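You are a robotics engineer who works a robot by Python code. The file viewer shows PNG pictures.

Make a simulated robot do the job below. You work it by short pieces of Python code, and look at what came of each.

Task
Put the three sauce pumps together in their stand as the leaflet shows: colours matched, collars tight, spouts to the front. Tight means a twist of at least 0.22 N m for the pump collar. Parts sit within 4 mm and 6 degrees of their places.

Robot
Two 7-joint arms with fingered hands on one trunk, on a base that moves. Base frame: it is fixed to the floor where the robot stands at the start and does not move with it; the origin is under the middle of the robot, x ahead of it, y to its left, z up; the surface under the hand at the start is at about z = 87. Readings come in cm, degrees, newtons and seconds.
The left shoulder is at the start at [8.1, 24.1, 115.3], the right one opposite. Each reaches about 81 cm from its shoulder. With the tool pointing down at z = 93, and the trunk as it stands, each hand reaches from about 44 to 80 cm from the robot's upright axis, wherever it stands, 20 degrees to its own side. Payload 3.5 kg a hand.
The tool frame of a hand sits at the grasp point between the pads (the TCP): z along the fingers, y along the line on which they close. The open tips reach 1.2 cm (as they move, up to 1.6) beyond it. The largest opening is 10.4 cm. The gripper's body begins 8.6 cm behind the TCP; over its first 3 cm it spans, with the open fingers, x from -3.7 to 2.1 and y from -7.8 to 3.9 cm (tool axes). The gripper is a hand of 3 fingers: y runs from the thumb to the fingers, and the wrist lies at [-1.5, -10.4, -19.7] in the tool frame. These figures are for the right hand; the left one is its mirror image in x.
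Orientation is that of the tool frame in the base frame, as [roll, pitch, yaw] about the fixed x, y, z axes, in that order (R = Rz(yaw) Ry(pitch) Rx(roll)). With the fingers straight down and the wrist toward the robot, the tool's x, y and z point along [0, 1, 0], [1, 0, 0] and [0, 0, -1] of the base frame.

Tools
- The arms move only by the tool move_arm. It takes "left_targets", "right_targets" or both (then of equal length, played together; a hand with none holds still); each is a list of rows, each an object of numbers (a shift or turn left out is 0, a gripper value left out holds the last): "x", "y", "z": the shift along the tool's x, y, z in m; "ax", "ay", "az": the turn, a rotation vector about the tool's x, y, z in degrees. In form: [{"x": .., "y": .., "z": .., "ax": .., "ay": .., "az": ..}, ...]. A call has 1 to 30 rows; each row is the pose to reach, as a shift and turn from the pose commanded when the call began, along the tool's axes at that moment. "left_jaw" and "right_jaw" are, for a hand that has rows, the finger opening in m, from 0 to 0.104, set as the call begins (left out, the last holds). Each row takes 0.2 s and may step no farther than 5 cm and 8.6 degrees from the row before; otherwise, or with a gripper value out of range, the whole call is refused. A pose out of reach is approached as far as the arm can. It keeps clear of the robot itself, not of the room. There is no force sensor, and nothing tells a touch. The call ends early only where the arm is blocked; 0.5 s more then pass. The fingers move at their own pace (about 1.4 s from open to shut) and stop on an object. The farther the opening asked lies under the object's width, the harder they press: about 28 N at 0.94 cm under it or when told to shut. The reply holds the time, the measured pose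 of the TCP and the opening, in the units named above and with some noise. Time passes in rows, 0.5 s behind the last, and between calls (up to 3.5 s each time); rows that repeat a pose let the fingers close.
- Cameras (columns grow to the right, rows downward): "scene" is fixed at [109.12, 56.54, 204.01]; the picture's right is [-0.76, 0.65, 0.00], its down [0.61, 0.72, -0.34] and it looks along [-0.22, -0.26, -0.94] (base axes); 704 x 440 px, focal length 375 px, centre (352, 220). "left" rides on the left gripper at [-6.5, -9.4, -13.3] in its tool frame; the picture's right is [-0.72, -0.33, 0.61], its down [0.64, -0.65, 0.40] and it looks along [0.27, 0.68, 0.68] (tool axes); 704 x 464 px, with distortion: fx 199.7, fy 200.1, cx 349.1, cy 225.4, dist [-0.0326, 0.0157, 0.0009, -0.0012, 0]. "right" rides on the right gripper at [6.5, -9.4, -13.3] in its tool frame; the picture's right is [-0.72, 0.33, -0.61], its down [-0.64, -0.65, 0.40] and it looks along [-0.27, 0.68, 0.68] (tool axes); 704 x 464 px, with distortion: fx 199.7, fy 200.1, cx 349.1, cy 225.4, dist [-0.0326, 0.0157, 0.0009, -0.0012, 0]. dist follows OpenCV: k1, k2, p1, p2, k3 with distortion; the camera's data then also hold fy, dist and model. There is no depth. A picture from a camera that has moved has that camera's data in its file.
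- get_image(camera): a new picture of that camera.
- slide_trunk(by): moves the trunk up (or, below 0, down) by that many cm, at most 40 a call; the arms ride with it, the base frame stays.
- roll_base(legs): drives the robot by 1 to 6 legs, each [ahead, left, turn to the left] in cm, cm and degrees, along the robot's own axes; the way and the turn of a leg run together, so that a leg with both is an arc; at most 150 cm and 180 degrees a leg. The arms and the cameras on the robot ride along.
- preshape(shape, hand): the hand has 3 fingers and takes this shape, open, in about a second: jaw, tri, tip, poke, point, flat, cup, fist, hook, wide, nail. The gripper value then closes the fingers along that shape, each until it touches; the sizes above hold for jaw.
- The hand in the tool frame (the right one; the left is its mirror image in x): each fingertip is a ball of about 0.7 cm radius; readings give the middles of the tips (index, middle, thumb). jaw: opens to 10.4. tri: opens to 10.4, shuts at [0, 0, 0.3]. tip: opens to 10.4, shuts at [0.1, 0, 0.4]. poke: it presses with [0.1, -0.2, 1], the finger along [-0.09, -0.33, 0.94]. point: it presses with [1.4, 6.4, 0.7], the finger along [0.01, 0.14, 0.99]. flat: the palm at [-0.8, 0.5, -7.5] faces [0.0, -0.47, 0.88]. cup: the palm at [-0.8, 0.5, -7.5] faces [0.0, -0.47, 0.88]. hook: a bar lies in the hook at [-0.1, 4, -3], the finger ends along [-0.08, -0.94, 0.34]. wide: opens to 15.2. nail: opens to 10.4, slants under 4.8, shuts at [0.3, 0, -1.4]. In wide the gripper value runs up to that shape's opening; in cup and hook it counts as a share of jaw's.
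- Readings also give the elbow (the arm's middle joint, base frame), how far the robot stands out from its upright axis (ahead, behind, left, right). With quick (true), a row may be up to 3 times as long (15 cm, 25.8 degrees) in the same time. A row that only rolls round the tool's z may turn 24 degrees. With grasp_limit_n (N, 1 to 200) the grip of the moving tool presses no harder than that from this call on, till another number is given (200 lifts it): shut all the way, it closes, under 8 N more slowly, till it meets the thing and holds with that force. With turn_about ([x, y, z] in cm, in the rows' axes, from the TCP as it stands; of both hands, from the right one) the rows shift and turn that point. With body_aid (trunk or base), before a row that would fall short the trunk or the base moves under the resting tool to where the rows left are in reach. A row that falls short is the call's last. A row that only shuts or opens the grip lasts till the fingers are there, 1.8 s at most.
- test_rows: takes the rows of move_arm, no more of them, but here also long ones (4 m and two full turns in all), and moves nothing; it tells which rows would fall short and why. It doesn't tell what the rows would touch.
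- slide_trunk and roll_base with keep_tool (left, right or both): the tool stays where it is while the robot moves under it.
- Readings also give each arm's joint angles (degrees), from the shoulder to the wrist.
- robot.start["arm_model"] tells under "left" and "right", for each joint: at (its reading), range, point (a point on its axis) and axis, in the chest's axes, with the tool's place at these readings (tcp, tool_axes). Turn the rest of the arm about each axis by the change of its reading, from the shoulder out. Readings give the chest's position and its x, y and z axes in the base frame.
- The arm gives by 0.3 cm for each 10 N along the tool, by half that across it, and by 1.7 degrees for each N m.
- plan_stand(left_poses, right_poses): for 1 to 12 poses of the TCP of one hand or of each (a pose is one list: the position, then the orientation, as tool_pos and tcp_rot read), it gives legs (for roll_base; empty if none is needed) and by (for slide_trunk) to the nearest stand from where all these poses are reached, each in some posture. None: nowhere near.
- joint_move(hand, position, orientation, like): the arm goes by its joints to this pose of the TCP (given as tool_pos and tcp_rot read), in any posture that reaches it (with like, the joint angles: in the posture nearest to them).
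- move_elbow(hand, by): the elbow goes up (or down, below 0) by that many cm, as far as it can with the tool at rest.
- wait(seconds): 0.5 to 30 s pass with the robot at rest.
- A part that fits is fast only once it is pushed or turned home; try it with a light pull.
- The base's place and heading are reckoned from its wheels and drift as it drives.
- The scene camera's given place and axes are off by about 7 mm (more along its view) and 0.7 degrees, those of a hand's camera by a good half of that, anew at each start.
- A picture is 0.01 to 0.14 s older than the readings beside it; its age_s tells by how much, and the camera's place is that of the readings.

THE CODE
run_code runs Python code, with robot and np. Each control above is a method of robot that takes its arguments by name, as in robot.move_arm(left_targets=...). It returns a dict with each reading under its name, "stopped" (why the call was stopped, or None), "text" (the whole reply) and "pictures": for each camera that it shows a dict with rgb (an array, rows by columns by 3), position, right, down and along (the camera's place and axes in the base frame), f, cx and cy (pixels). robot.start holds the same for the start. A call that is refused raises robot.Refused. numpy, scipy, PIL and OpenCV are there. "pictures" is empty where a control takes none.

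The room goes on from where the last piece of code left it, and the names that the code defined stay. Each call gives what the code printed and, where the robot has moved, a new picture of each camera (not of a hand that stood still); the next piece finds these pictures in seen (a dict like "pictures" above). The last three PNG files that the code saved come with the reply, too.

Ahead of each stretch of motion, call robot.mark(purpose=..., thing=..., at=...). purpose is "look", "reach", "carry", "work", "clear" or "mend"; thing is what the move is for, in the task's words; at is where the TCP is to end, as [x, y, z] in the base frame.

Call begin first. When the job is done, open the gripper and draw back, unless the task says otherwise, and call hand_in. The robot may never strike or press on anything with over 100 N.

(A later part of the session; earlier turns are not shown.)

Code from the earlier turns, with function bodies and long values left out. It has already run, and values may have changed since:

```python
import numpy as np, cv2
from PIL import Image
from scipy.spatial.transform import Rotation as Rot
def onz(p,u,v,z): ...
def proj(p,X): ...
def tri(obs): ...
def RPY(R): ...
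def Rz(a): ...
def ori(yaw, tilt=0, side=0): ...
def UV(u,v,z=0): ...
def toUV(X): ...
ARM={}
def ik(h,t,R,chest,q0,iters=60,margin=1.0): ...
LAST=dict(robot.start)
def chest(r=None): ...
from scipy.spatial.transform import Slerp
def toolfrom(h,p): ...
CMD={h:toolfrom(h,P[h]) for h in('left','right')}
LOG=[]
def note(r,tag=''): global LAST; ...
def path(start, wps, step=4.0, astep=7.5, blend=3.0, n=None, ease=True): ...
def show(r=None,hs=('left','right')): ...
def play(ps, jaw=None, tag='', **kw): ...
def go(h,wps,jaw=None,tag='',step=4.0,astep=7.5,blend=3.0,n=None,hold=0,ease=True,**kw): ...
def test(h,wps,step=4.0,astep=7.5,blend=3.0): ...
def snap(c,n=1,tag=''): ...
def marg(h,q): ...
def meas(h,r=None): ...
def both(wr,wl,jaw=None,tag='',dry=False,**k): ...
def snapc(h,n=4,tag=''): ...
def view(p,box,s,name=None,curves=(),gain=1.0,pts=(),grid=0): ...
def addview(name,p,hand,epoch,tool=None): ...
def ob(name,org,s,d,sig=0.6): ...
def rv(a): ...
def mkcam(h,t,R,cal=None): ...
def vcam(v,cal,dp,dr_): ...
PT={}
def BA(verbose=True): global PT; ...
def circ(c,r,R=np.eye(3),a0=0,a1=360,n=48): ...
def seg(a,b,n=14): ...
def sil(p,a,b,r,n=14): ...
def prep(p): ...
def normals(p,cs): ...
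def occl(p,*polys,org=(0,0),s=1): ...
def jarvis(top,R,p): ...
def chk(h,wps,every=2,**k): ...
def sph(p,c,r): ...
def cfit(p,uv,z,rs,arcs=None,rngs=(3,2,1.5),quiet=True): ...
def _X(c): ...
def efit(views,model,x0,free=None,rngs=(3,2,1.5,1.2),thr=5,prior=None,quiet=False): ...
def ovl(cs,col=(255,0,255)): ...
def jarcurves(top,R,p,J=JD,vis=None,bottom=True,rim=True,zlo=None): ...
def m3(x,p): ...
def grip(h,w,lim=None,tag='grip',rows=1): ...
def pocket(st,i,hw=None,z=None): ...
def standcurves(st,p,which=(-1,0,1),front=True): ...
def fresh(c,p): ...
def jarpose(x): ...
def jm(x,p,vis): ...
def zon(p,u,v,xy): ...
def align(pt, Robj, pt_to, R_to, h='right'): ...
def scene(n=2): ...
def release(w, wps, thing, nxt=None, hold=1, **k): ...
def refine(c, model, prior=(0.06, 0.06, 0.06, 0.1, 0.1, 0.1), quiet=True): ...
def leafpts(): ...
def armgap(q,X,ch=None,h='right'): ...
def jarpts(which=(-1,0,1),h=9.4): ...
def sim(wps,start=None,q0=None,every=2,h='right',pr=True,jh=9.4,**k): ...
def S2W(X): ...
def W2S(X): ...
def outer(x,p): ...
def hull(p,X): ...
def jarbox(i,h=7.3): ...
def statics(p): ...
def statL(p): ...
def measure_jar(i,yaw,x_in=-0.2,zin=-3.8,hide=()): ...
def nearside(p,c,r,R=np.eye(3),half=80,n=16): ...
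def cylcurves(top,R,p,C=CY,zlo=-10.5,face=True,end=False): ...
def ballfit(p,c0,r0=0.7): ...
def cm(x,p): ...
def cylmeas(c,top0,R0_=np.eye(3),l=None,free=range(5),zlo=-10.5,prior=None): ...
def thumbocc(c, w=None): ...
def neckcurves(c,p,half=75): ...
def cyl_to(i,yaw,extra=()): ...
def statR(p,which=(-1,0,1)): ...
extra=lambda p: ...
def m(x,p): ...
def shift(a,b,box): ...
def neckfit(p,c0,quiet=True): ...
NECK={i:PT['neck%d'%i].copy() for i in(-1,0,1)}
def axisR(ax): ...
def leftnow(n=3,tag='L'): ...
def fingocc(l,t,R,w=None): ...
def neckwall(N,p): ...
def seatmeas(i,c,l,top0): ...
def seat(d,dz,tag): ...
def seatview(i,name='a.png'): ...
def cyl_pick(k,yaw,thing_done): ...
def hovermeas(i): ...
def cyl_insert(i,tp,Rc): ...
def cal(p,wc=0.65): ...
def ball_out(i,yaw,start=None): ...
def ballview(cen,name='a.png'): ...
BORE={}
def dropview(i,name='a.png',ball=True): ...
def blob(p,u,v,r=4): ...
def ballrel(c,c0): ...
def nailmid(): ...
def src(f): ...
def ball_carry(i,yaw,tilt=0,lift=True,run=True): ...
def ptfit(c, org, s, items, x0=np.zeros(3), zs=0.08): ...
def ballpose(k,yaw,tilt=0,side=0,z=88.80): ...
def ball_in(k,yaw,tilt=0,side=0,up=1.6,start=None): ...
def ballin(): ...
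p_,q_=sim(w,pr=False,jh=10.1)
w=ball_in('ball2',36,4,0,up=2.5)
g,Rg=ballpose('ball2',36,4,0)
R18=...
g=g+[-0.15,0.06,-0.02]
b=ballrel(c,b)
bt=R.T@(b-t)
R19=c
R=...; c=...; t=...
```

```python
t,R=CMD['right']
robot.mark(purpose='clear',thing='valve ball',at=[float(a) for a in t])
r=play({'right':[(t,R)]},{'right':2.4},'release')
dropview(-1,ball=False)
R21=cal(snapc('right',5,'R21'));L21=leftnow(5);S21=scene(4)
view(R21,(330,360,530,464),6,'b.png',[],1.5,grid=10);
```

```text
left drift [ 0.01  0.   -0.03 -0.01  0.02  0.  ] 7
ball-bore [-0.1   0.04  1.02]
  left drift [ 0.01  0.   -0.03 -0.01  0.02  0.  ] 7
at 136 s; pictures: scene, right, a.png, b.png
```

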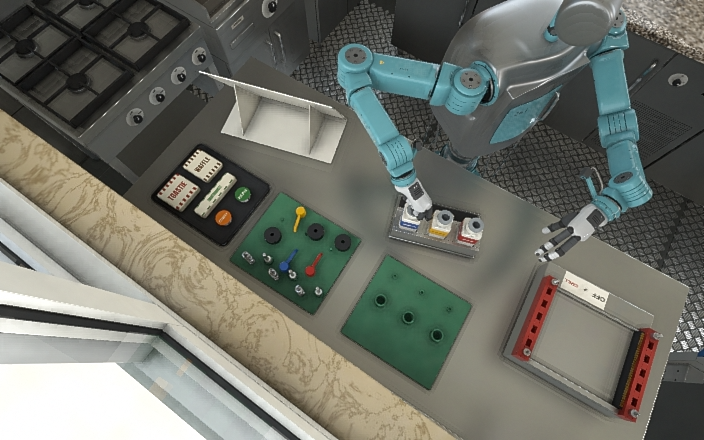

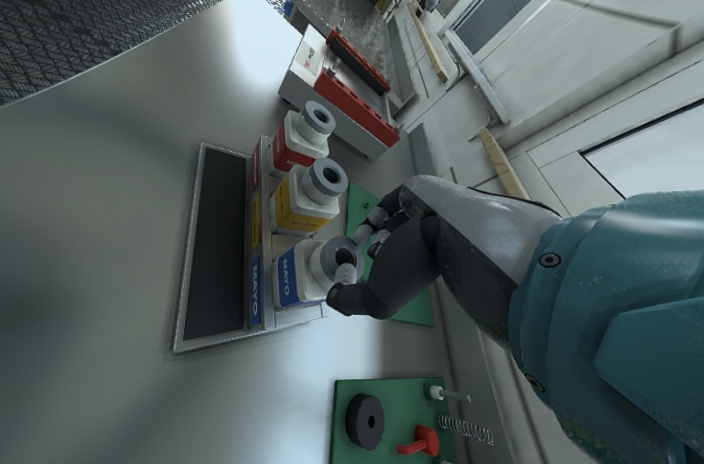

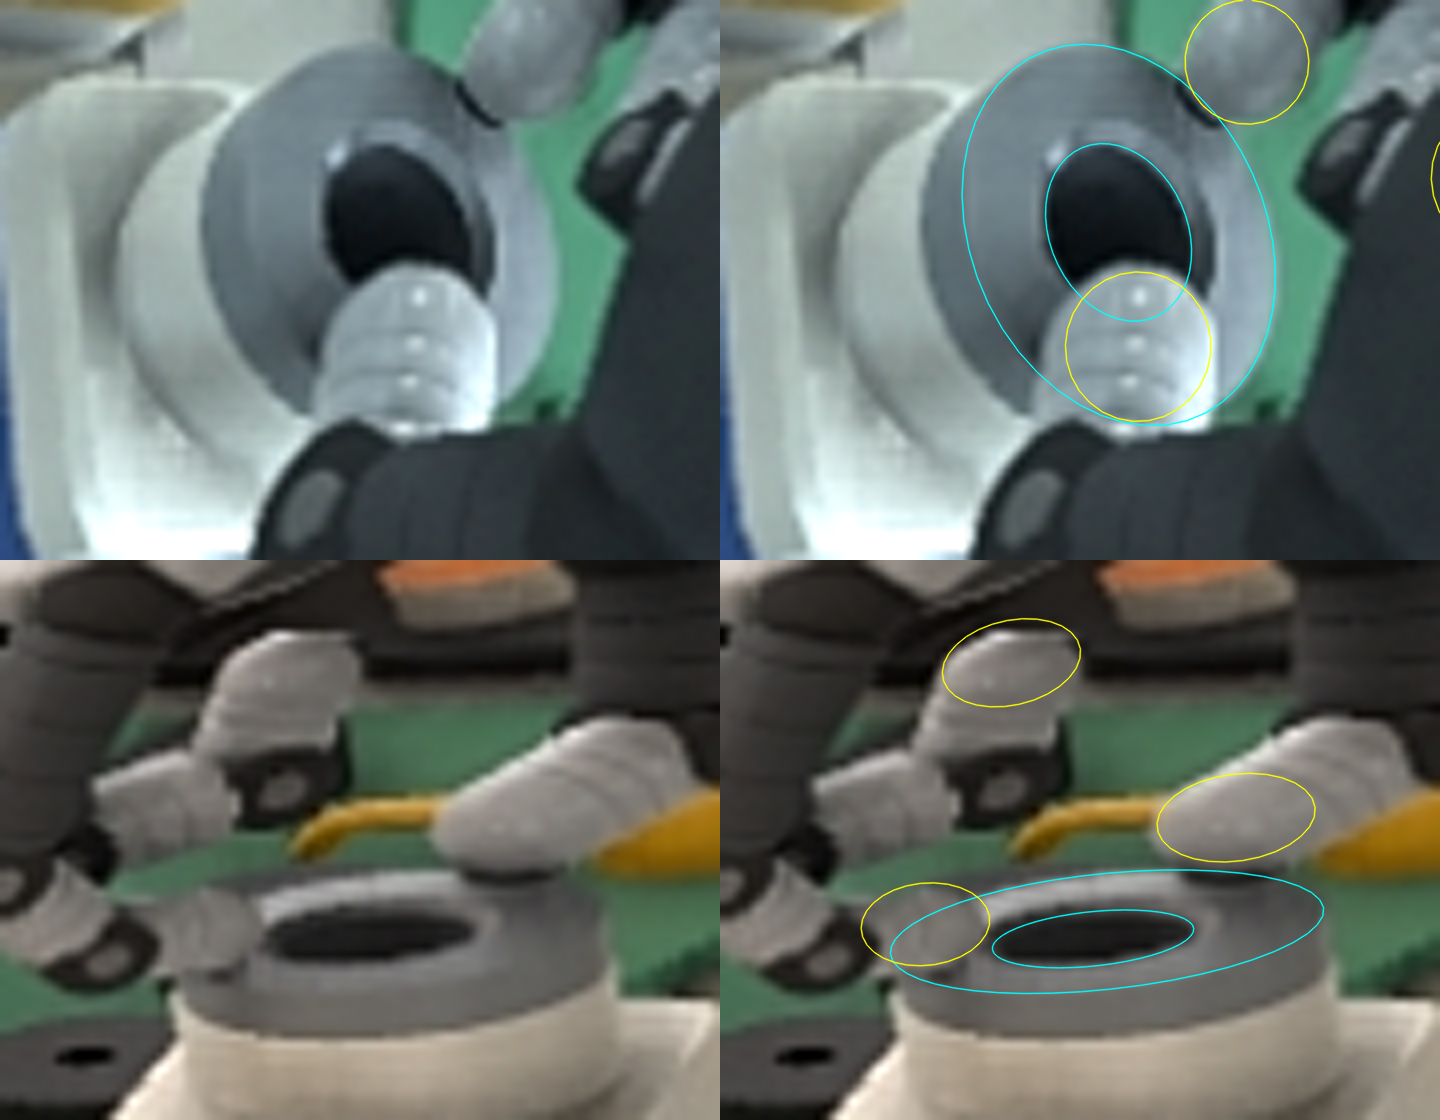

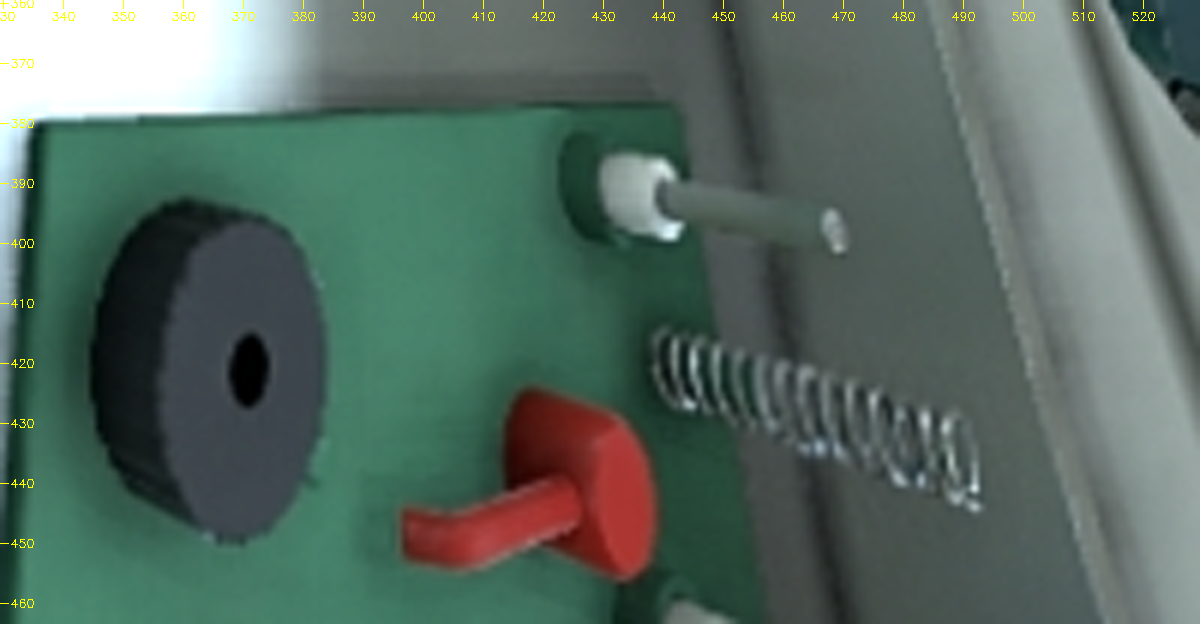

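```python
view(S21,(222,185,372,325),8,'a.png',[],1.4,grid=10);
Image.fromarray(L21['rgb']).resize((1408,928),Image.BICUBIC).save('b.png')
A=view(R18,(380,350,580,464),6,None,[],1.6,grid=10);B=view(R19,(380,350,580,464),6,None,[],1.6,grid=10)
Image.fromarray(np.vstack([A,B])).save('c.png')
```

```text
at 136 s; pictures: a.png, b.png, c.png
```

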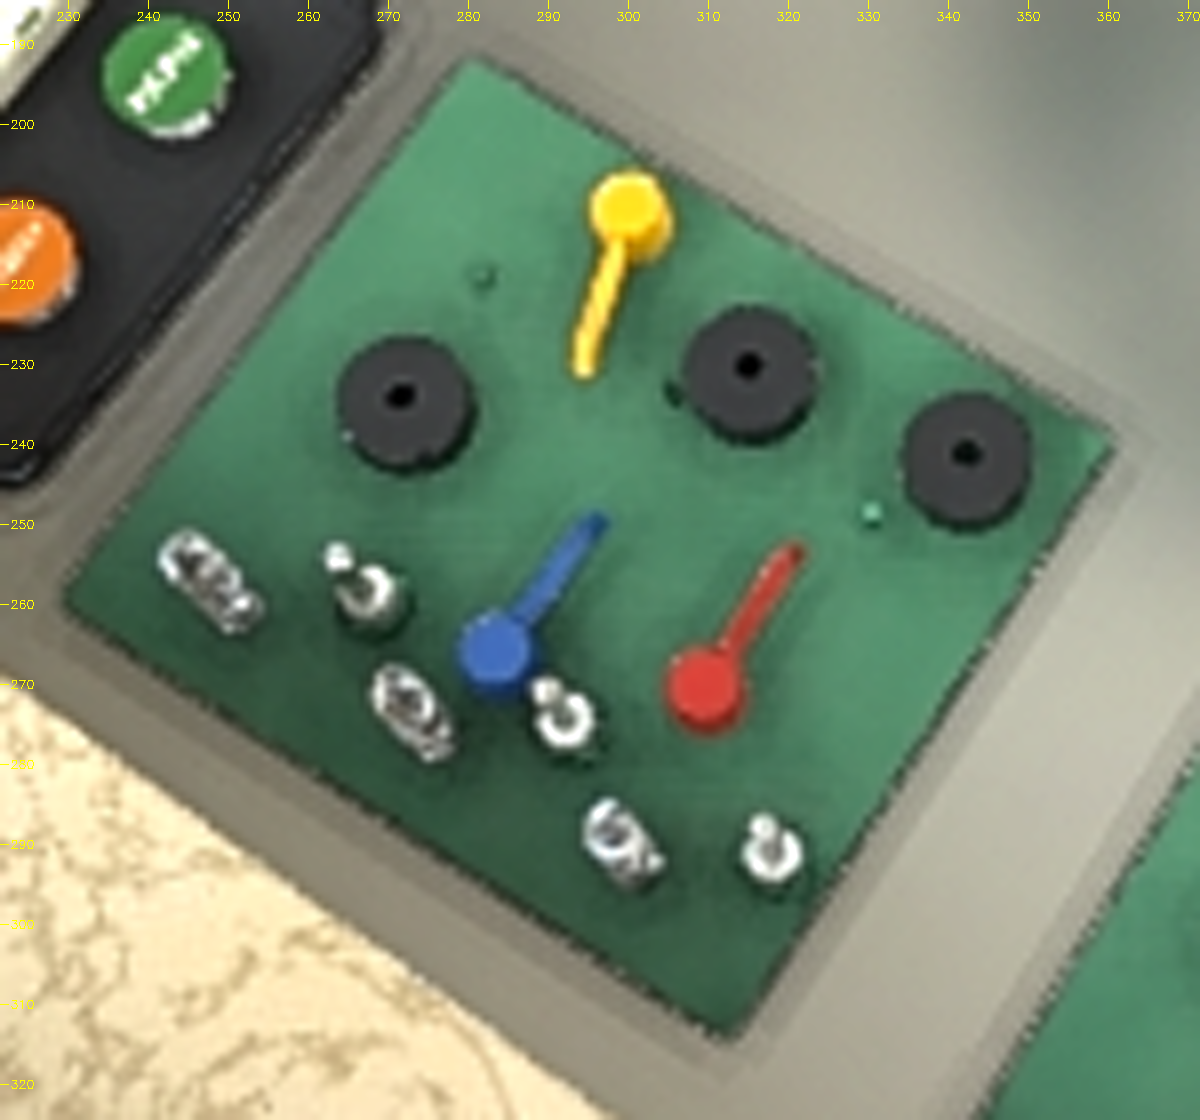

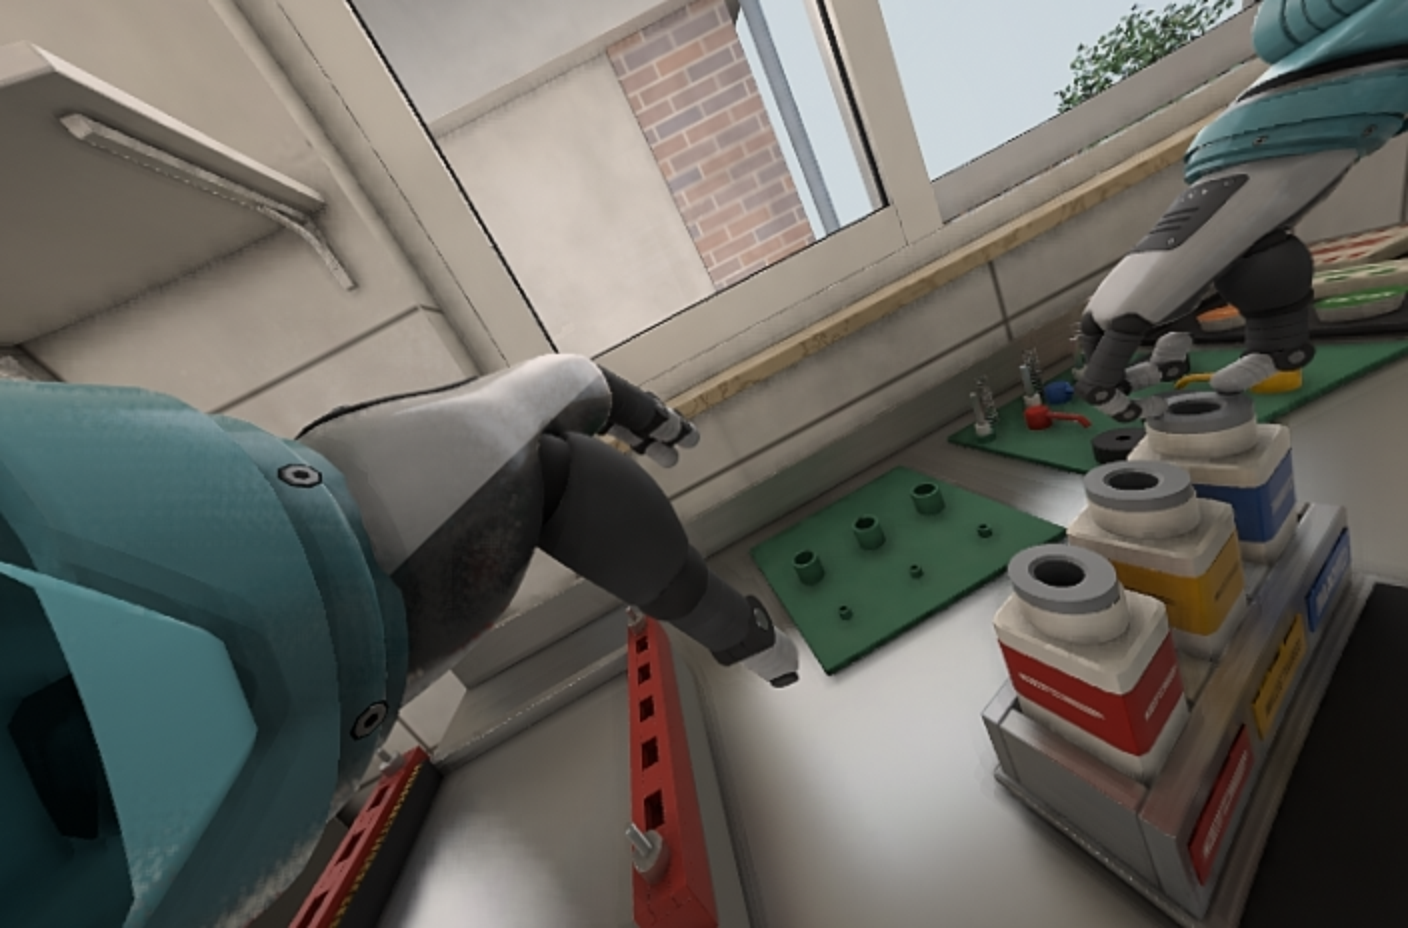

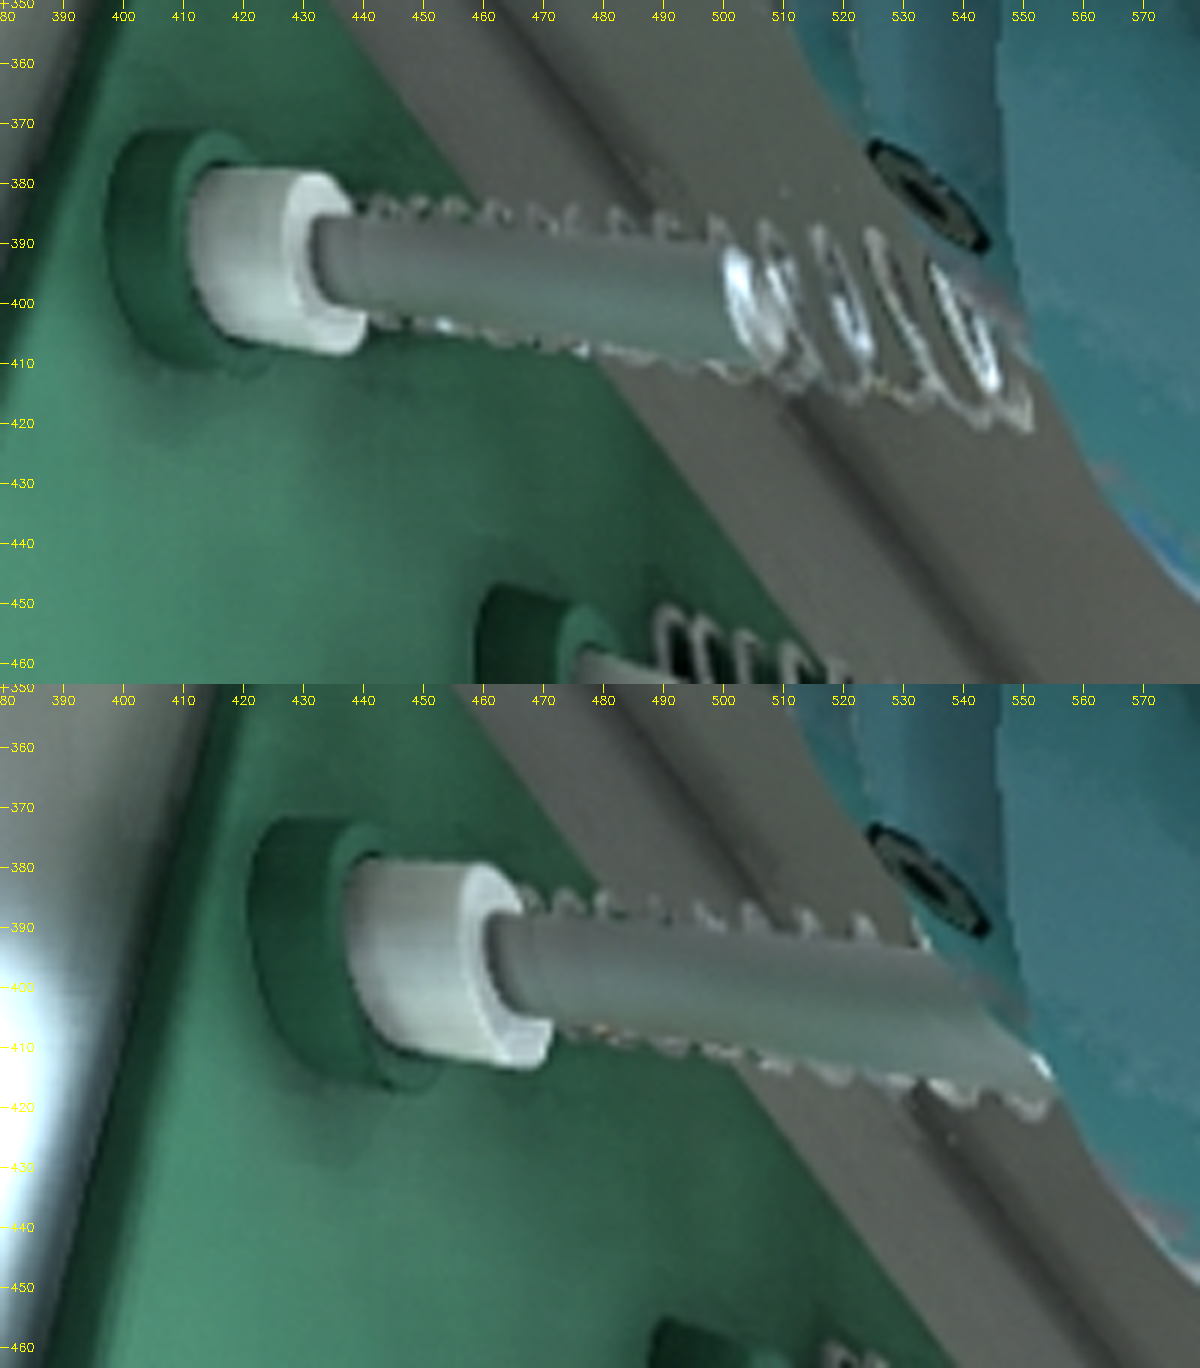

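```python
def px(org,s,x,y): return (org[0]+(x+.5)/s-.5,org[1]+(y+.5)/s-.5)
oS=(222,185);o21=(330,360);o18=(380,350)
T={}
T['p1']=tri([(R21,*px(o21,6,834,231)),(R18,*px(o18,6,750,301)),(S21,*px(oS,8,762,828))])
T['s1']=tri([(R21,*px(o21,6,957,460)),(R18,*px(o18,6,985,345)),(S21,*px(oS,8,608,825))])
T['red']=tri([(R21,*px(o21,6,618,495)),(S21,*px(oS,8,704,686))])
T['col1']=tri([(R21,*px(o21,6,243,380)),(S21,*px(oS,8,966,457))])
T['pl1']=tri([(R21,*px(o21,6,668,198)),(R18,*px(o18,6,325,260)),(S21,*px(oS,8,772,852))])
for k,v in T.items(): print(k,v[0],v[1],toUV(v[0]))
print('s1 bottom',zon(R21,*px(o21,6,674,369),T['s1'][0]))
zs,zp=T['s1'][0][2],T['p1'][0][2]
for k,(x,y,z) in dict(s1=(608,825,zs),s2=(397,690,zs),s3=(185,557,zs),p1=(762,828,zp),p2=(546,693,zp),p3=(339,557,zp),red=(704,686,T['red'][0][2]),blue=(495,648,T['red'][0][2]),yel=(628,206,T['red'][0][2]),c1=(966,457,90.3),c2=(749,370,90.3),c3=(403,401,90.3)).items():
    X=onz(S21,*px(oS,8,x,y),z);T['S'+k]=X;print(k,X,toUV(X))
A=view(L21,(470,150,600,240),9,'a.png',[],1.5,grid=10)
for nm in('R7','R8','R15','R13'): print(nm,type(globals()[nm]),globals()[nm].keys(),globals()[nm]['position'])
```

```text
p1 [103.51  36.93  95.8 ] [0.08, 0.06, 0.08] [109.84   3.9   95.8 ]
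s1 [107.68  33.49  96.35] [0.09, 0.09, 0.05] [112.77  -0.64  96.35]
red [101.66  30.18  90.43] [0.09, 0.09] [106.02  -1.97  90.43]
col1 [88.08 29.24 90.07] [0.2, 0.2] [92.8   1.24 90.07]
pl1 [103.52  36.94  90.76] [0.07, 0.05, 0.06] [109.85   3.91  90.76]
s1 bottom (np.float64(88.34650594896456), np.float64(0.02884411471590882))
s1 [107.71  33.53  96.35] [112.8   -0.6   96.35]
s2 [110.68  24.74  96.35] [112.98  -9.89  96.35]
s3 [113.83  15.7   96.35] [113.25 -19.45  96.35]
p1 [103.5   37.01  95.8 ] [109.85   3.98  95.8 ]
p2 [106.57  28.11  95.8 ] [110.08  -5.43  95.8 ]
p3 [109.45  19.11  95.8 ] [110.11 -14.88  95.8 ]
red [101.64  30.27  90.43] [106.04  -1.88  90.43]
blue [106.95  23.98  90.43] [109.19  -9.48  90.43]
yel [92.01 12.55 90.43] [ 91.49 -15.86  90.43]
c1 [88.09 29.5  90.3 ] [92.88  1.49 90.3 ]
c2 [92.49 21.19 90.3 ] [94.57 -7.76 90.3 ]
c3 [103.88  13.51  90.3 ] [103.1  -18.53  90.3 ]
R7 <class 'dict'> dict_keys(['position', 'right', 'down', 'along', 'f', 'cx', 'cy', 'fy', 'dist', 'model', 'age_s', 'rgb', 'cmd', 'hand', 'read']) [ 87.4   58.16 113.47]
R8 <class 'dict'> dict_keys(['position', 'right', 'down', 'along', 'f', 'cx', 'cy', 'fy', 'dist', 'model', 'age_s', 'rgb', 'cmd', 'hand', 'read']) [ 87.44  58.1  120.47]
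R15 <class 'dict'> dict_keys(['position', 'right', 'down', 'along', 'f', 'cx', 'cy', 'fy', 'dist', 'model', 'age_s', 'rgb', 'cmd', 'hand', 'read']) [ 85.67  43.61 106.74]
R13 <class 'dict'> dict_keys(['position', 'right', 'down', 'along', 'f', 'cx', 'cy', 'fy', 'dist', 'model', 'age_s', 'rgb', 'cmd', 'hand', 'read']) [ 65.76  27.17 131.35]
at 136 s; pictures: a.png
```

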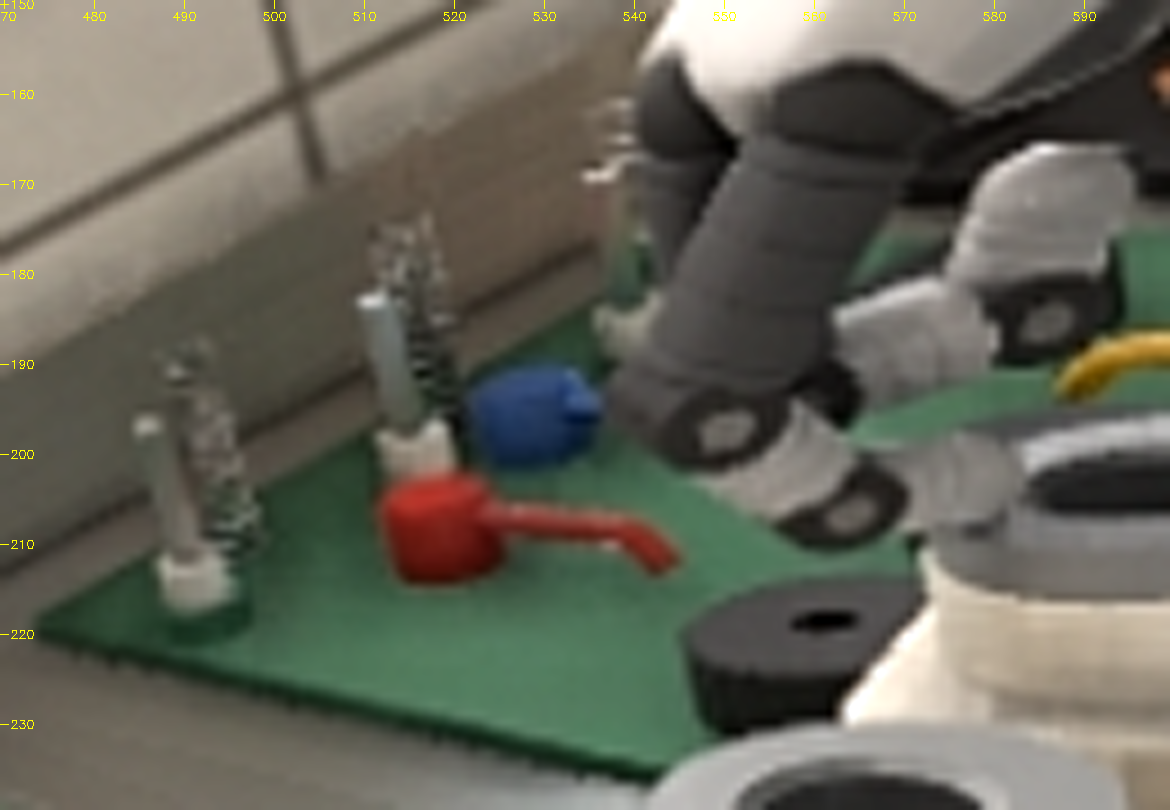

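```python
print({k:v for k,v in LAST.items() if 'base' in k or 'stand' in k or 'chest' in k or 'trunk' in k})
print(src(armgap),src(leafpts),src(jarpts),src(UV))
# counter's rear edge / splashback
for u,v in [(453,372),(462,410),(470,455)]: print('rear',toUV(onz(R21,u,v,87.3)))
for u,v in [(460,352),(487,387)]: print('rear18',toUV(onz(R18,u,v,87.3)))
print('splash top',[toUV(tri([(R21,500,420),(S21,u,v)])[0]) for u,v in[(300,328)]])
SP={k:T['S'+k].copy() for k in('s1','s2','s3','p1','p2','p3','red','blue','yel','c1','c2','c3')}
```

```text
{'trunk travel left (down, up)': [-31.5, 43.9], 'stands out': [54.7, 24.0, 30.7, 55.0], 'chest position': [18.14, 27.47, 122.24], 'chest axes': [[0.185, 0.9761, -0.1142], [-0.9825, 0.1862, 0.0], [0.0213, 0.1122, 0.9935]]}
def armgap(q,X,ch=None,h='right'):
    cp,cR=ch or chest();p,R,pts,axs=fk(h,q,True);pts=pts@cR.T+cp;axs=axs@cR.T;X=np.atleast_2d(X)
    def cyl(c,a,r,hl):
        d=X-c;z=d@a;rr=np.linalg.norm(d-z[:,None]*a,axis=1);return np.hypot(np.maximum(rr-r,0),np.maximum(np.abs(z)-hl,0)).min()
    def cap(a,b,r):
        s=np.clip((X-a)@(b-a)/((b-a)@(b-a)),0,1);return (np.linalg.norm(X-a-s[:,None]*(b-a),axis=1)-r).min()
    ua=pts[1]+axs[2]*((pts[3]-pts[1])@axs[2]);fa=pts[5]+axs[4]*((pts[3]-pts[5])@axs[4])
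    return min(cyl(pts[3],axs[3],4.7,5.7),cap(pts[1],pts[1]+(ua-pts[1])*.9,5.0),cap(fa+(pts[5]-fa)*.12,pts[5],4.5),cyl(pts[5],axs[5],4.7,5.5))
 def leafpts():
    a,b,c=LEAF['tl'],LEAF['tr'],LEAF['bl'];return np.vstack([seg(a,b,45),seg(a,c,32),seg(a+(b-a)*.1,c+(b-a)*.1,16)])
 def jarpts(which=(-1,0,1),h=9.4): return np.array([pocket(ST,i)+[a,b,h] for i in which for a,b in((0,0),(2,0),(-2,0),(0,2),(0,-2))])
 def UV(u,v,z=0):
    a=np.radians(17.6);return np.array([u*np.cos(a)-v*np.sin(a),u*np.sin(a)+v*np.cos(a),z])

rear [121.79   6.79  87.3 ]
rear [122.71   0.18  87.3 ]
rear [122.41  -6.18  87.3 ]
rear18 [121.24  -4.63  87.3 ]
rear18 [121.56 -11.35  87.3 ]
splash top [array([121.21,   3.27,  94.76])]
at 136 s; pictures: none, as the robot has not moved
```

```python
b0=np.array([17.1,23.2,0]);cp0,cR0=chest();h0=79.2
def chest_moved(du,dv,dh):
    return b0+UV(du,dv)+Rz(dh)@(cp0-b0),Rz(dh)@cR0
def run(seq,q,ch,h='right'):
    out=[];cur=seq[0]
    q,e,pts=ik(h,*cur,ch,q)
    for w in seq[1:]:
        for t,R in path(cur,[w],ease=False):
            q,e,pts=ik(h,t,R,ch,q);out.append((e,marg(h,q).min(),armgap(q,leafpts(),ch),armgap(q,jarpts(h=18),ch),q.copy(),toUV(pts[3])))
        cur=w
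    return out,q
qn=np.array(LAST['right_joint angles'])
for du,dv,dh in [(0,-10,0),(0,-13,0),(0,-16,0),(0,-19,0),(0,-16,8),(0,-16,-8),(-2,-16,0)]:
    ch=chest_moved(du,dv,dh);P0=(CMD['right'][0]+[0,0,4]+UV(du,dv),Rz(dh)@CMD['right'][1])
    print('==',du,dv,dh,'shoulder',toUV(ch[0]+ch[1]@ARM['right']['pt'][1]).round(1))
    q=qn
    for nm,z,y in [('s3',95.3,15),('s1',95.3,30),('p3',94.5,25),('blue',89,25),('c3',89,30),('yel',89,30)]:
        g=(np.r_[SP[nm][:2],z],ori(y));o,q2=run([P0,(g[0]+[0,0,10],g[1]),g],qn,ch)
        print('  ',nm,'err',round(max(a[0] for a in o),2),'marg',round(min(a[1] for a in o)),'leaf',round(min(a[2] for a in o),1),'jars',round(min(a[3] for a in o),1),q2.round(0),end=';')
        print()
    for i in(-1,0,1):
        res=[]
        g=np.r_[NECK[i][:2],103.5];o,q1=run([P0,(g+[0,0,6],ori(90)),(g,ori(90))],qn,ch)
        for sg in(1,-1):
            q=q1;y=90;lf=99
            while abs(y-90)<200:
                q,e,pts=ik('right',g,ori(y+sg*7.5),ch,q)
                if e>0.05 or marg('right',q).min()<4: break
                y+=sg*7.5;lf=min(lf,armgap(q,leafpts(),ch))
            res.append((y,round(lf,1)))
        print('   collar',i,res,q1.round(0))
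```

```text
== 0 -10 0 shoulder [ 47.7   1.  122. ]
   s3 err 0.89 marg 9 leaf 4.9 jars 19.1 [ 27.  84. -40.  11. 119. -44. -18.];
   s1 err 0.01 marg 14 leaf 5.0 jars 17.9 [ 71.  87. -81.  44.  97. -41.   7.];
   p3 err 0.01 marg 11 leaf 4.4 jars 19.1 [  92.  100. -111.   43.  116.  -37.   -9.];
   blue err 0.02 marg 12 leaf 4.4 jars 18.3 [  88.   96. -119.   52.  112.  -25.    6.];
   c3 err 0.01 marg 8 leaf 0.0 jars 19.1 [ 109.  118. -121.   61.  102.  -33.  -11.];
   yel err 0.0 marg 2 leaf -3.2 jars 19.2 [ 101.  139. -115.  100.   69.  -33.   21.];
   collar -1 [(210.0, np.float64(4.3)), (82.5, np.float64(6.1))] [ 83. 116. -78. 135.  88. -49.  11.]
   collar 0 [(210.0, np.float64(6.6)), (75.0, np.float64(6.8))] [ 76.  97. -68. 135.  74. -57.  33.]
   collar 1 [(210.0, np.float64(10.9)), (45.0, np.float64(11.9))] [ 76.  76. -64. 128.  65. -69.  43.]
== 0 -13 0 shoulder [ 47.7  -2.  122. ]
   s3 err 0.15 marg 9 leaf 4.8 jars 20.9 [ 57.  83. -81.  11. 129. -44. -15.];
   s1 err 0.01 marg 14 leaf 4.9 jars 19.7 [ 70.  85. -77.  46.  90. -42.  13.];
   p3 err 0.02 marg 11 leaf 4.1 jars 21.2 [  86.  100. -105.   49.  108.  -35.    1.];
   blue err 0.01 marg 12 leaf 4.3 jars 20.3 [  82.   95. -112.   55.  102.  -25.   17.];
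   c3 err 0.01 marg 9 leaf 0.0 jars 21.3 [ 103.  116. -120.   67.   98.  -30.   -1.];
   yel err 0.0 marg 4 leaf -2.8 jars 21.3 [ 100.  136. -116.  104.   62.  -34.   32.];
   collar -1 [(210.0, np.float64(4.7)), (75.0, np.float64(5.5))] [ 80. 110. -75. 134.  83. -50.  17.]
   collar 0 [(210.0, np.float64(6.0)), (37.5, np.float64(6.2))] [ 76.  90. -67. 131.  71. -61.  36.]
   collar 1 [(210.0, np.float64(10.2)), (45.0, np.float64(11.2))] [ 77.  70. -65. 123.  63. -71.  43.]
== 0 -16 0 shoulder [ 47.7  -5.  122. ]
   s3 err 0.01 marg 11 leaf 4.5 jars 23.6 [ 70.  89. -93.  29. 116. -39.   1.];
   s1 err 0.02 marg 15 leaf 4.5 jars 21.4 [ 70.  82. -74.  46.  84. -44.  17.];
   p3 err 0.02 marg 12 leaf 4.0 jars 23.4 [ 81.  99. -99.  54. 101. -35.  10.];
   blue err 0.01 marg 13 leaf 4.2 jars 22.3 [  78.   93. -106.   58.   93.  -27.   27.];
   c3 err 0.01 marg 10 leaf 0.5 jars 23.5 [  97.  113. -118.   71.   93.  -27.   10.];
   yel err 0.0 marg 6 leaf -2.4 jars 23.5 [  99.  133. -116.  107.   55.  -36.   42.];
   collar -1 [(210.0, np.float64(4.6)), (60.0, np.float64(4.8))] [ 79. 103. -72. 131.  80. -53.  23.]
   collar 0 [(210.0, np.float64(5.1)), (37.5, np.float64(5.5))] [ 76.  83. -66. 127.  69. -64.  37.]
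   collar 1 [(202.5, np.float64(9.3)), (45.0, np.float64(10.2))] [ 78.  64. -66. 118.  62. -73.  43.]
== 0 -19 0 shoulder [ 47.7  -8.  122. ]
   s3 err 0.01 marg 12 leaf 4.0 jars 26.0 [ 70.  91. -89.  37. 103. -39.  12.];
   s1 err 0.02 marg 15 leaf 3.7 jars 23.0 [ 71.  78. -71.  45.  79. -46.  21.];
   p3 err 0.02 marg 12 leaf 4.0 jars 25.7 [ 77.  98. -95.  57.  94. -36.  18.];
   blue err 0.01 marg 13 leaf 4.0 jars 24.2 [  75.   91. -101.   60.   85.  -29.   35.];
   c3 err 0.01 marg 11 leaf 1.3 jars 25.9 [  91.  111. -115.   75.   86.  -26.   21.];
   yel err 0.0 marg 7 leaf -1.8 jars 25.8 [  97.  130. -116.  109.   49.  -37.   51.];
   collar -1 [(202.5, np.float64(3.8)), (22.5, np.float64(3.8))] [ 77.  97. -69. 129.  77. -56.  27.]
   collar 0 [(202.5, np.float64(4.2)), (37.5, np.float64(4.6))] [ 76.  77. -65. 123.  67. -67.  38.]
   collar 1 [(202.5, np.float64(8.2)), (37.5, np.float64(9.1))] [ 80.  58. -66. 112.  61. -73.  42.]
== 0 -16 8 shoulder [ 48.3  -1.5 122. ]
   s3 err 0.02 marg 1 leaf 1.0 jars 23.4 [ 126.  100. -130.   21.  103.  -45.   -8.];
   s1 err 0.01 marg 5 leaf 0.4 jars 21.9 [  93.   95. -106.   49.   94.  -40.   15.];
   p3 err 0.01 marg 2 leaf 0.6 jars 23.7 [ 113.  113. -111.   52.   87.  -44.    3.];
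   blue err 0.01 marg 2 leaf 0.0 jars 22.9 [ 117.  110. -127.   58.   81.  -35.   19.];
   c3 err 0.02 marg 1 leaf -4.2 jars 23.9 [ 133.  134. -108.   68.   67.  -53.   -6.];
   yel err 5.05 marg 1 leaf -2.6 jars 23.8 [169. 146. -88.  87.  34. -97. -21.];
   collar -1 [(217.5, np.float64(2.1)), (82.5, np.float64(2.6))] [ 99. 118. -89. 135.  82. -57.  17.]
   collar 0 [(225.0, np.float64(6.2)), (30.0, np.float64(6.7))] [ 94.  99. -85. 133.  71. -60.  37.]
   collar 1 [(217.5, np.float64(11.3)), (30.0, np.float64(12.3))] [ 92.  80. -83. 125.  65. -66.  47.]
== 0 -16 -8 shoulder [ 46.6  -8.3 122. ]
   s3 err 0.01 marg 14 leaf 1.8 jars 23.3 [ 69.  77. -69.  26.  89. -45.   5.];
   s1 err 0.02 marg 15 leaf 3.2 jars 20.8 [ 76.  66. -69.  37.  74. -49.  14.];
   p3 err 0.01 marg 14 leaf 2.5 jars 23.1 [ 73.  87. -84.  52.  91. -39.  14.];
   blue err 0.01 marg 14 leaf 2.2 jars 21.8 [ 71.  82. -90.  55.  83. -33.  30.];
   c3 err 0.01 marg 13 leaf 1.5 jars 23.3 [  82.  100. -108.   72.   91.  -24.   18.];
   yel err 0.0 marg 11 leaf -0.6 jars 23.4 [  91.  118. -113.  107.   50.  -34.   55.];
   collar -1 [(202.5, np.float64(2.7)), (22.5, np.float64(2.8))] [ 80.  87. -70. 126.  77. -58.  24.]
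   collar 0 [(202.5, np.float64(3.5)), (37.5, np.float64(3.9))] [ 81.  68. -69. 120.  68. -67.  35.]
   collar 1 [(202.5, np.float64(8.0)), (37.5, np.float64(8.8))] [ 83.  51. -71. 109.  62. -72.  40.]
== -2 -16 0 shoulder [ 45.7  -5.  122. ]
   s3 err 0.91 marg 9 leaf 3.4 jars 20.9 [ 50.  79. -32.  11.  82. -46.  -9.];
   s1 err 0.02 marg 15 leaf 4.1 jars 18.1 [ 71.  73. -67.  29.  85. -47.   4.];
   p3 err 0.02 marg 12 leaf 3.5 jars 23.6 [ 77.  93. -97.  42. 112. -36.  -0.];
   blue err 0.01 marg 13 leaf 3.5 jars 22.2 [  75.   88. -105.   47.  106.  -27.   15.];
   c3 err 0.01 marg 11 leaf 0.1 jars 23.7 [  99.  109. -121.   64.  101.  -27.    2.];
   yel err 0.0 marg 7 leaf -2.0 jars 23.8 [  97.  130. -116.  102.   58.  -33.   41.];
   collar -1 [(202.5, np.float64(4.1)), (15.0, np.float64(4.2))] [ 79. 103. -73. 127.  82. -52.  18.]
   collar 0 [(202.5, np.float64(4.6)), (30.0, np.float64(4.8))] [ 77.  84. -66. 124.  71. -62.  33.]
   collar 1 [(202.5, np.float64(8.8)), (37.5, np.float64(9.6))] [ 79.  65. -66. 115.  64. -71.  39.]
at 136 s; pictures: none, as the robot has not moved
```

```python
chN=chest_moved(0,-17,0);ql=np.array(LAST['left_joint angles']);print(ql,LAST['left_fingertips'],LAST['left_grip_width'])
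shl=chN[0]+chN[1]@ARM['left']['pt'][1];print('left shoulder',shl)
for tcp,o in [((46,64.5,113.5),(30,32,-20)),((46,64,111),(30,32,-20)),((45,63,112),(25,32,-20)),((44,63,112),(28,36,-20)),((44,64,113),(28,30,-20)),((43,63,113),(22,32,-20))]:
    R=ori(*o);tcp=np.array(tcp,float);c_=mkcam('left',tcp,R);W=tcp+R@[1.5,-10.4,-19.7]
    q,e,pts=ik('left',tcp,R,chest(),ql);q2,e2,pts=ik('left',tcp,R,chN,q)
    tips=np.array([tcp+R@np.array(a) for a in LAST['left_fingertips']])
    print(tcp,o,'cam',c_['position'].round(1),'d',np.linalg.norm(W-shl).round(1),round(e2,2),q2.round(0),'tipdist',np.linalg.norm((tips-BORE[1])[:,:2],axis=1).round(1),tips[:,2].round(0))
    print('    ',[proj(c_,BORE[i]+[0,0,dz])[0].round(0).tolist() for i in(1,0,-1) for dz in(0,10)])
```

```text
[ 76.7 -18.5 -45.4  58.2  72.2 -51.6 -10.3] [[-0.58, 5.79, 0.3], [1.14, 5.9, 0.39], [0.03, -5.92, 0.24]] 10.38
left shoulder [  0.02  17.7  122.01]
[ 46.   64.5 113.5] (30, 32, -20) cam [ 32.5  55.3 121.3] d 51.7 0.0 [ 75.   3. -45.  66.  76. -49.  -8.] tipdist [15.4 17.  18.5] [116. 116. 110.]
     [[501.0, 249.0], [478.0, 174.0], [558.0, 215.0], [542.0, 138.0], [616.0, 181.0], [609.0, 102.0]]
[ 46.  64. 111.] (30, 32, -20) cam [ 32.5  54.8 118.8] d 51.3 0.0 [ 72.   4. -47.  68.  76. -46.  -8.] tipdist [15.  16.6 18.3] [114. 113. 108.]
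     [[491.0, 233.0], [466.0, 155.0], [549.0, 198.0], [532.0, 119.0], [608.0, 165.0], [600.0, 82.0]]
[ 45.  63. 112.] (25, 32, -20) cam [ 30.7  55.  119.8] d 51.4 0.0 [ 72.   4. -44.  68.  81. -52. -15.] tipdist [14.2 15.7 19.1] [115. 114. 109.]
     [[471.0, 237.0], [447.0, 169.0], [518.0, 206.0], [500.0, 138.0], [561.0, 177.0], [548.0, 110.0]]
[ 44.  63. 112.] (28, 36, -20) cam [ 29.7  54.  118.6] d 49.5 0.0 [ 69.   8. -46.  75.  79. -46. -11.] tipdist [15.1 16.6 19.7] [115. 115. 108.]
     [[480.0, 239.0], [454.0, 170.0], [531.0, 207.0], [509.0, 139.0], [579.0, 178.0], [562.0, 110.0]]
[ 44.  64. 113.] (28, 30, -20) cam [ 30.4  55.4 121.3] d 51.2 0.0 [ 74.   5. -44.  69.  78. -53.  -9.] tipdist [15.9 17.4 20.3] [116. 115. 110.]
     [[484.0, 236.0], [464.0, 168.0], [533.0, 205.0], [520.0, 136.0], [581.0, 175.0], [574.0, 104.0]]
[ 43.  63. 113.] (22, 32, -20) cam [ 28.3  55.7 120.8] d 51.4 0.0 [ 73.   6. -41.  68.  85. -56. -19.] tipdist [15.2 16.6 21.1] [116. 115. 110.]
     [[463.0, 237.0], [441.0, 175.0], [503.0, 208.0], [486.0, 148.0], [539.0, 182.0], [526.0, 124.0]]
at 136 s; pictures: none, as the robot has not moved
```

```python
t,R=CMD['right'];A=UV(103,14,107.5);RA=ori(28);d=(A-t)*[1,1,0];d/=np.linalg.norm(d)
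wr=[(t+[0,0,3.5],R),(t+d*8+[0,0,4.2],Slerp([0,1],Rot.from_matrix([R,RA]))(0.3).as_matrix()),(A,RA)]
wl=[(np.array([46.5,66,113.]),ori(28,32,-20))]
p_,q_=sim(wr,jh=10.1)
chN=chest_moved(0,-17,0);print('leaf gap after roll',armgap(q_,leafpts(),chN),[round(armgap(q_,leafpts(),chest_moved(0,-dv,0)),1) for dv in(4,8,12)])
robot.mark(purpose='reach',thing='spring',at=[float(a) for a in np.r_[SP['s1'][:2],95.3]])
r=both(wr,wl,tag='toMatA');show()
print('leaf gap after roll',armgap(np.array(LAST['right_joint angles']),leafpts(),chN))
```

```text
[ 70.7  38.7 107.3] [ 92. 134. -77. 131. 103. -58.  -8.] 0.0 [ 59. -17. 124.] leaf 6.2 jars 19.8
   [ 77.   40.3 107.8] [ 88. 129. -75. 122.  95. -57.   6.] 0.0 [ 62. -15. 125.] leaf 7.0 jars 19.1
   [ 83.2  41.8 107.7] [ 83. 122. -73. 112.  86. -57.  20.] 0.0 [ 65. -13. 126.] leaf 7.4 jars 18.6
   [ 89.3  43.3 107.6] [ 80. 113. -70. 100.  78. -60.  33.] 0.0 [ 69. -10. 126.] leaf 8.4 jars 19.1
   [ 93.9  44.5 107.5] [ 78. 105. -67.  88.  72. -65.  40.] 0.0 [ 72.  -7. 125.] leaf 10.7 jars 20.5
rows 10 max err 0.0 min leaf 5.8 min jars 18.4 min margin 10.0 q end [ 78. 105. -67.  88.  72. -65.  40.]
leaf gap after roll 5.390289600713099 [np.float64(8.0), np.float64(6.2), np.float64(5.6)]
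10 every row is in reach
t 138.7 stopped: None
  left [46.63, 66.03, 112.99] [146.2, 16.9, 107.1] w 10.38 q [72.1, 2.0, -59.6, 93.3, 51.1, -47.5, 29.7] elbow [1.29, 61.31, 110.78] | cmd [ 46.5  66.  113. ]
  right [93.99, 44.58, 107.48] [-179.9, -0.2, 117.8] w 2.4 q [76.0, 105.7, -66.1, 88.3, 72.9, -64.4, 39.7] elbow [70.31, 14.81, 125.15] | cmd [ 93.95  44.49 107.5 ]
leaf gap after roll 5.6273641404675345
at 139 s; pictures: scene, right, left
```

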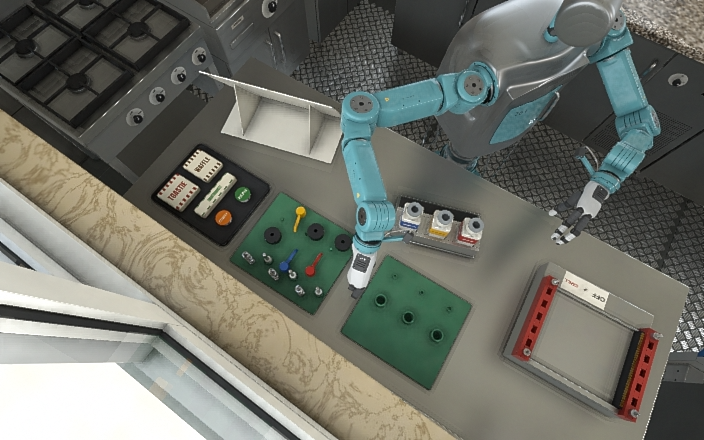

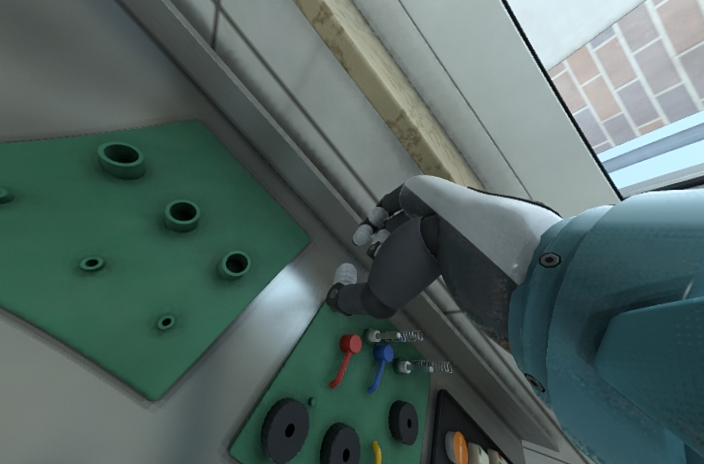

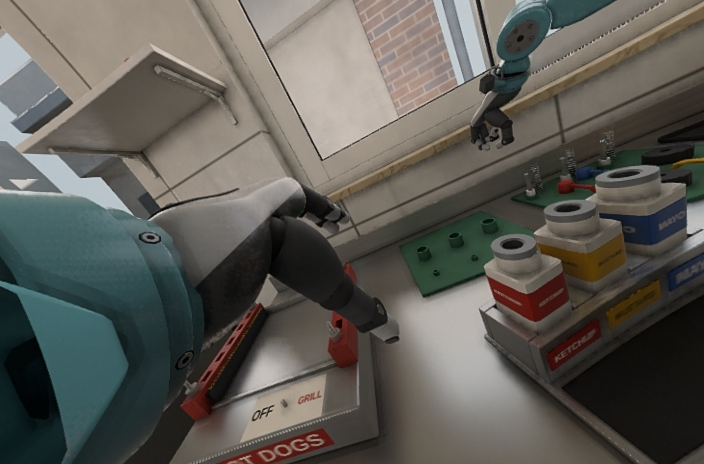

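```python
R22=cal(snapc('right',5,'R22'));L22=cal(snapc('left',5,'L22'))
r=robot.preshape(shape='jaw',hand='right');note(r,'jaw');print(r['stopped'],LAST['right_fingertips'])
a=np.radians(107.6-79.2)
r=robot.roll_base(legs=[[-17*np.cos(a),-17*np.sin(a),0]],keep_tool='left');note(r,'roll2');print(r['text'])
```

```text
None [[0.64, 5.77, 0.26], [-1.12, 5.23, 0.39], [0.04, -5.91, 0.13]]
time: 143.7
left_tool_pos: [46.58, 65.97, 112.99]
left_tcp_rot: [146.4, 17.0, 107.0]
left_grip_width: 10.38
left_shape: jaw
left_fingertips: [[-0.58, 5.79, 0.3], [1.14, 5.9, 0.39], [0.03, -5.92, 0.24]]
left_joint angles: [79.5, 1.7, -50.1, 56.6, 87.5, -46.5, -17.3]
left_elbow: [6.73, 46.27, 114.82]
right_tool_pos: [99.02, 28.35, 107.53]
right_tcp_rot: [179.9, -0.1, 118.0]
right_grip_width: 10.39
right_shape: jaw
right_fingertips: [[0.63, 5.85, 0.33], [-1.02, 5.86, 0.34], [0.02, -5.95, 0.2]]
right_joint angles: [76.1, 105.8, -66.2, 88.4, 72.8, -64.3, 39.7]
right_elbow: [75.69, -1.46, 124.62]
trunk travel left (down, up): [-31.6, 43.8]
robot x, y, heading: [22.77, 7.03, 79.4]
stands out: [67.7, 24.0, 30.7, 78.5]
chest position: [23.25, 11.28, 122.15]
chest axes: [[0.1845, 0.976, -0.1154], [-0.9826, 0.1857, -0.0003], [0.0212, 0.1135, 0.9933]]
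at 144 s; pictures: scene, right
```

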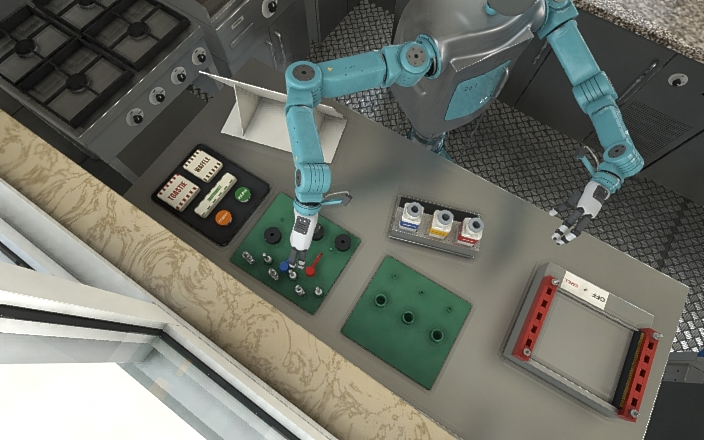

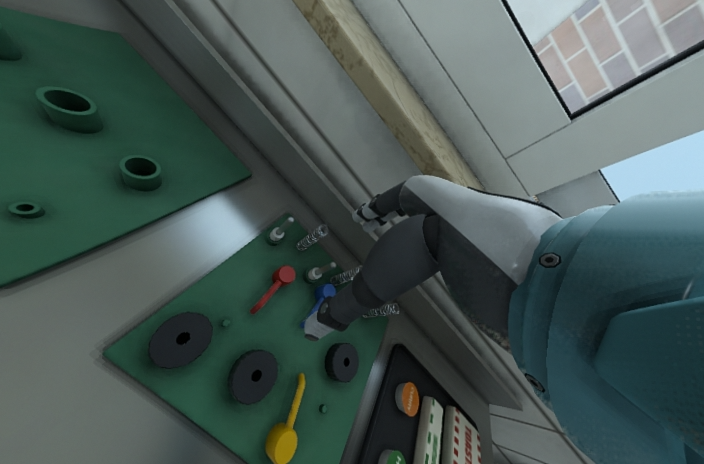

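```python
bb=[(g_,r_['robot x, y, heading']) for g_,r_,_ in LOG if 'robot x, y, heading' in r_];print(bb[-4:])
CMDold={h:(CMD[h][0].copy(),CMD[h][1].copy()) for h in CMD}
c0=np.mean([r_['chest position'] for g_,r_,_ in LOG[-3:-1]],0);print(c0,np.array(LAST['chest position'])-c0)
for k in range(3):
    p=robot.get_image(camera='right');print(toolfrom('right',p['pictures']['right'])[0],p.get('right_tool_pos'),p.get('right_tcp_rot'),p.get('robot x, y, heading'))
print('before',toolfrom('right',R22)[0],R22['read'][0],R22['cmd'][0],RPY(toolfrom('right',R22)[1]))
print('now',meas('right')[0],RPY(toolfrom('right',p['pictures']['right'])[1]))
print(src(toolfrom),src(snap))
```

```text
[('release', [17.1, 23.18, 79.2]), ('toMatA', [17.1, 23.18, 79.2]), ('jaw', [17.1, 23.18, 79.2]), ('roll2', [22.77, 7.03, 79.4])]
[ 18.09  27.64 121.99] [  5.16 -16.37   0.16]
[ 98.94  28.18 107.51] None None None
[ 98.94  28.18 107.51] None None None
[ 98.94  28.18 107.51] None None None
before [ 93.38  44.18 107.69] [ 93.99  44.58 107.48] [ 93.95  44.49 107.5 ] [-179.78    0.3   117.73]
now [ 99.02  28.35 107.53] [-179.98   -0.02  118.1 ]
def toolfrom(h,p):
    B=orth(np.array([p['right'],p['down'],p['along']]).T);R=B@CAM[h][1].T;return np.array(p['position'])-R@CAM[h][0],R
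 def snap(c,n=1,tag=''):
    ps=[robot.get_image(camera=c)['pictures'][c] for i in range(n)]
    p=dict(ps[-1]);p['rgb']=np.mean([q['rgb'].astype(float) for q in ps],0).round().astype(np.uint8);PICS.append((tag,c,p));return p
at 144 s; pictures: none, as the robot has not moved
```

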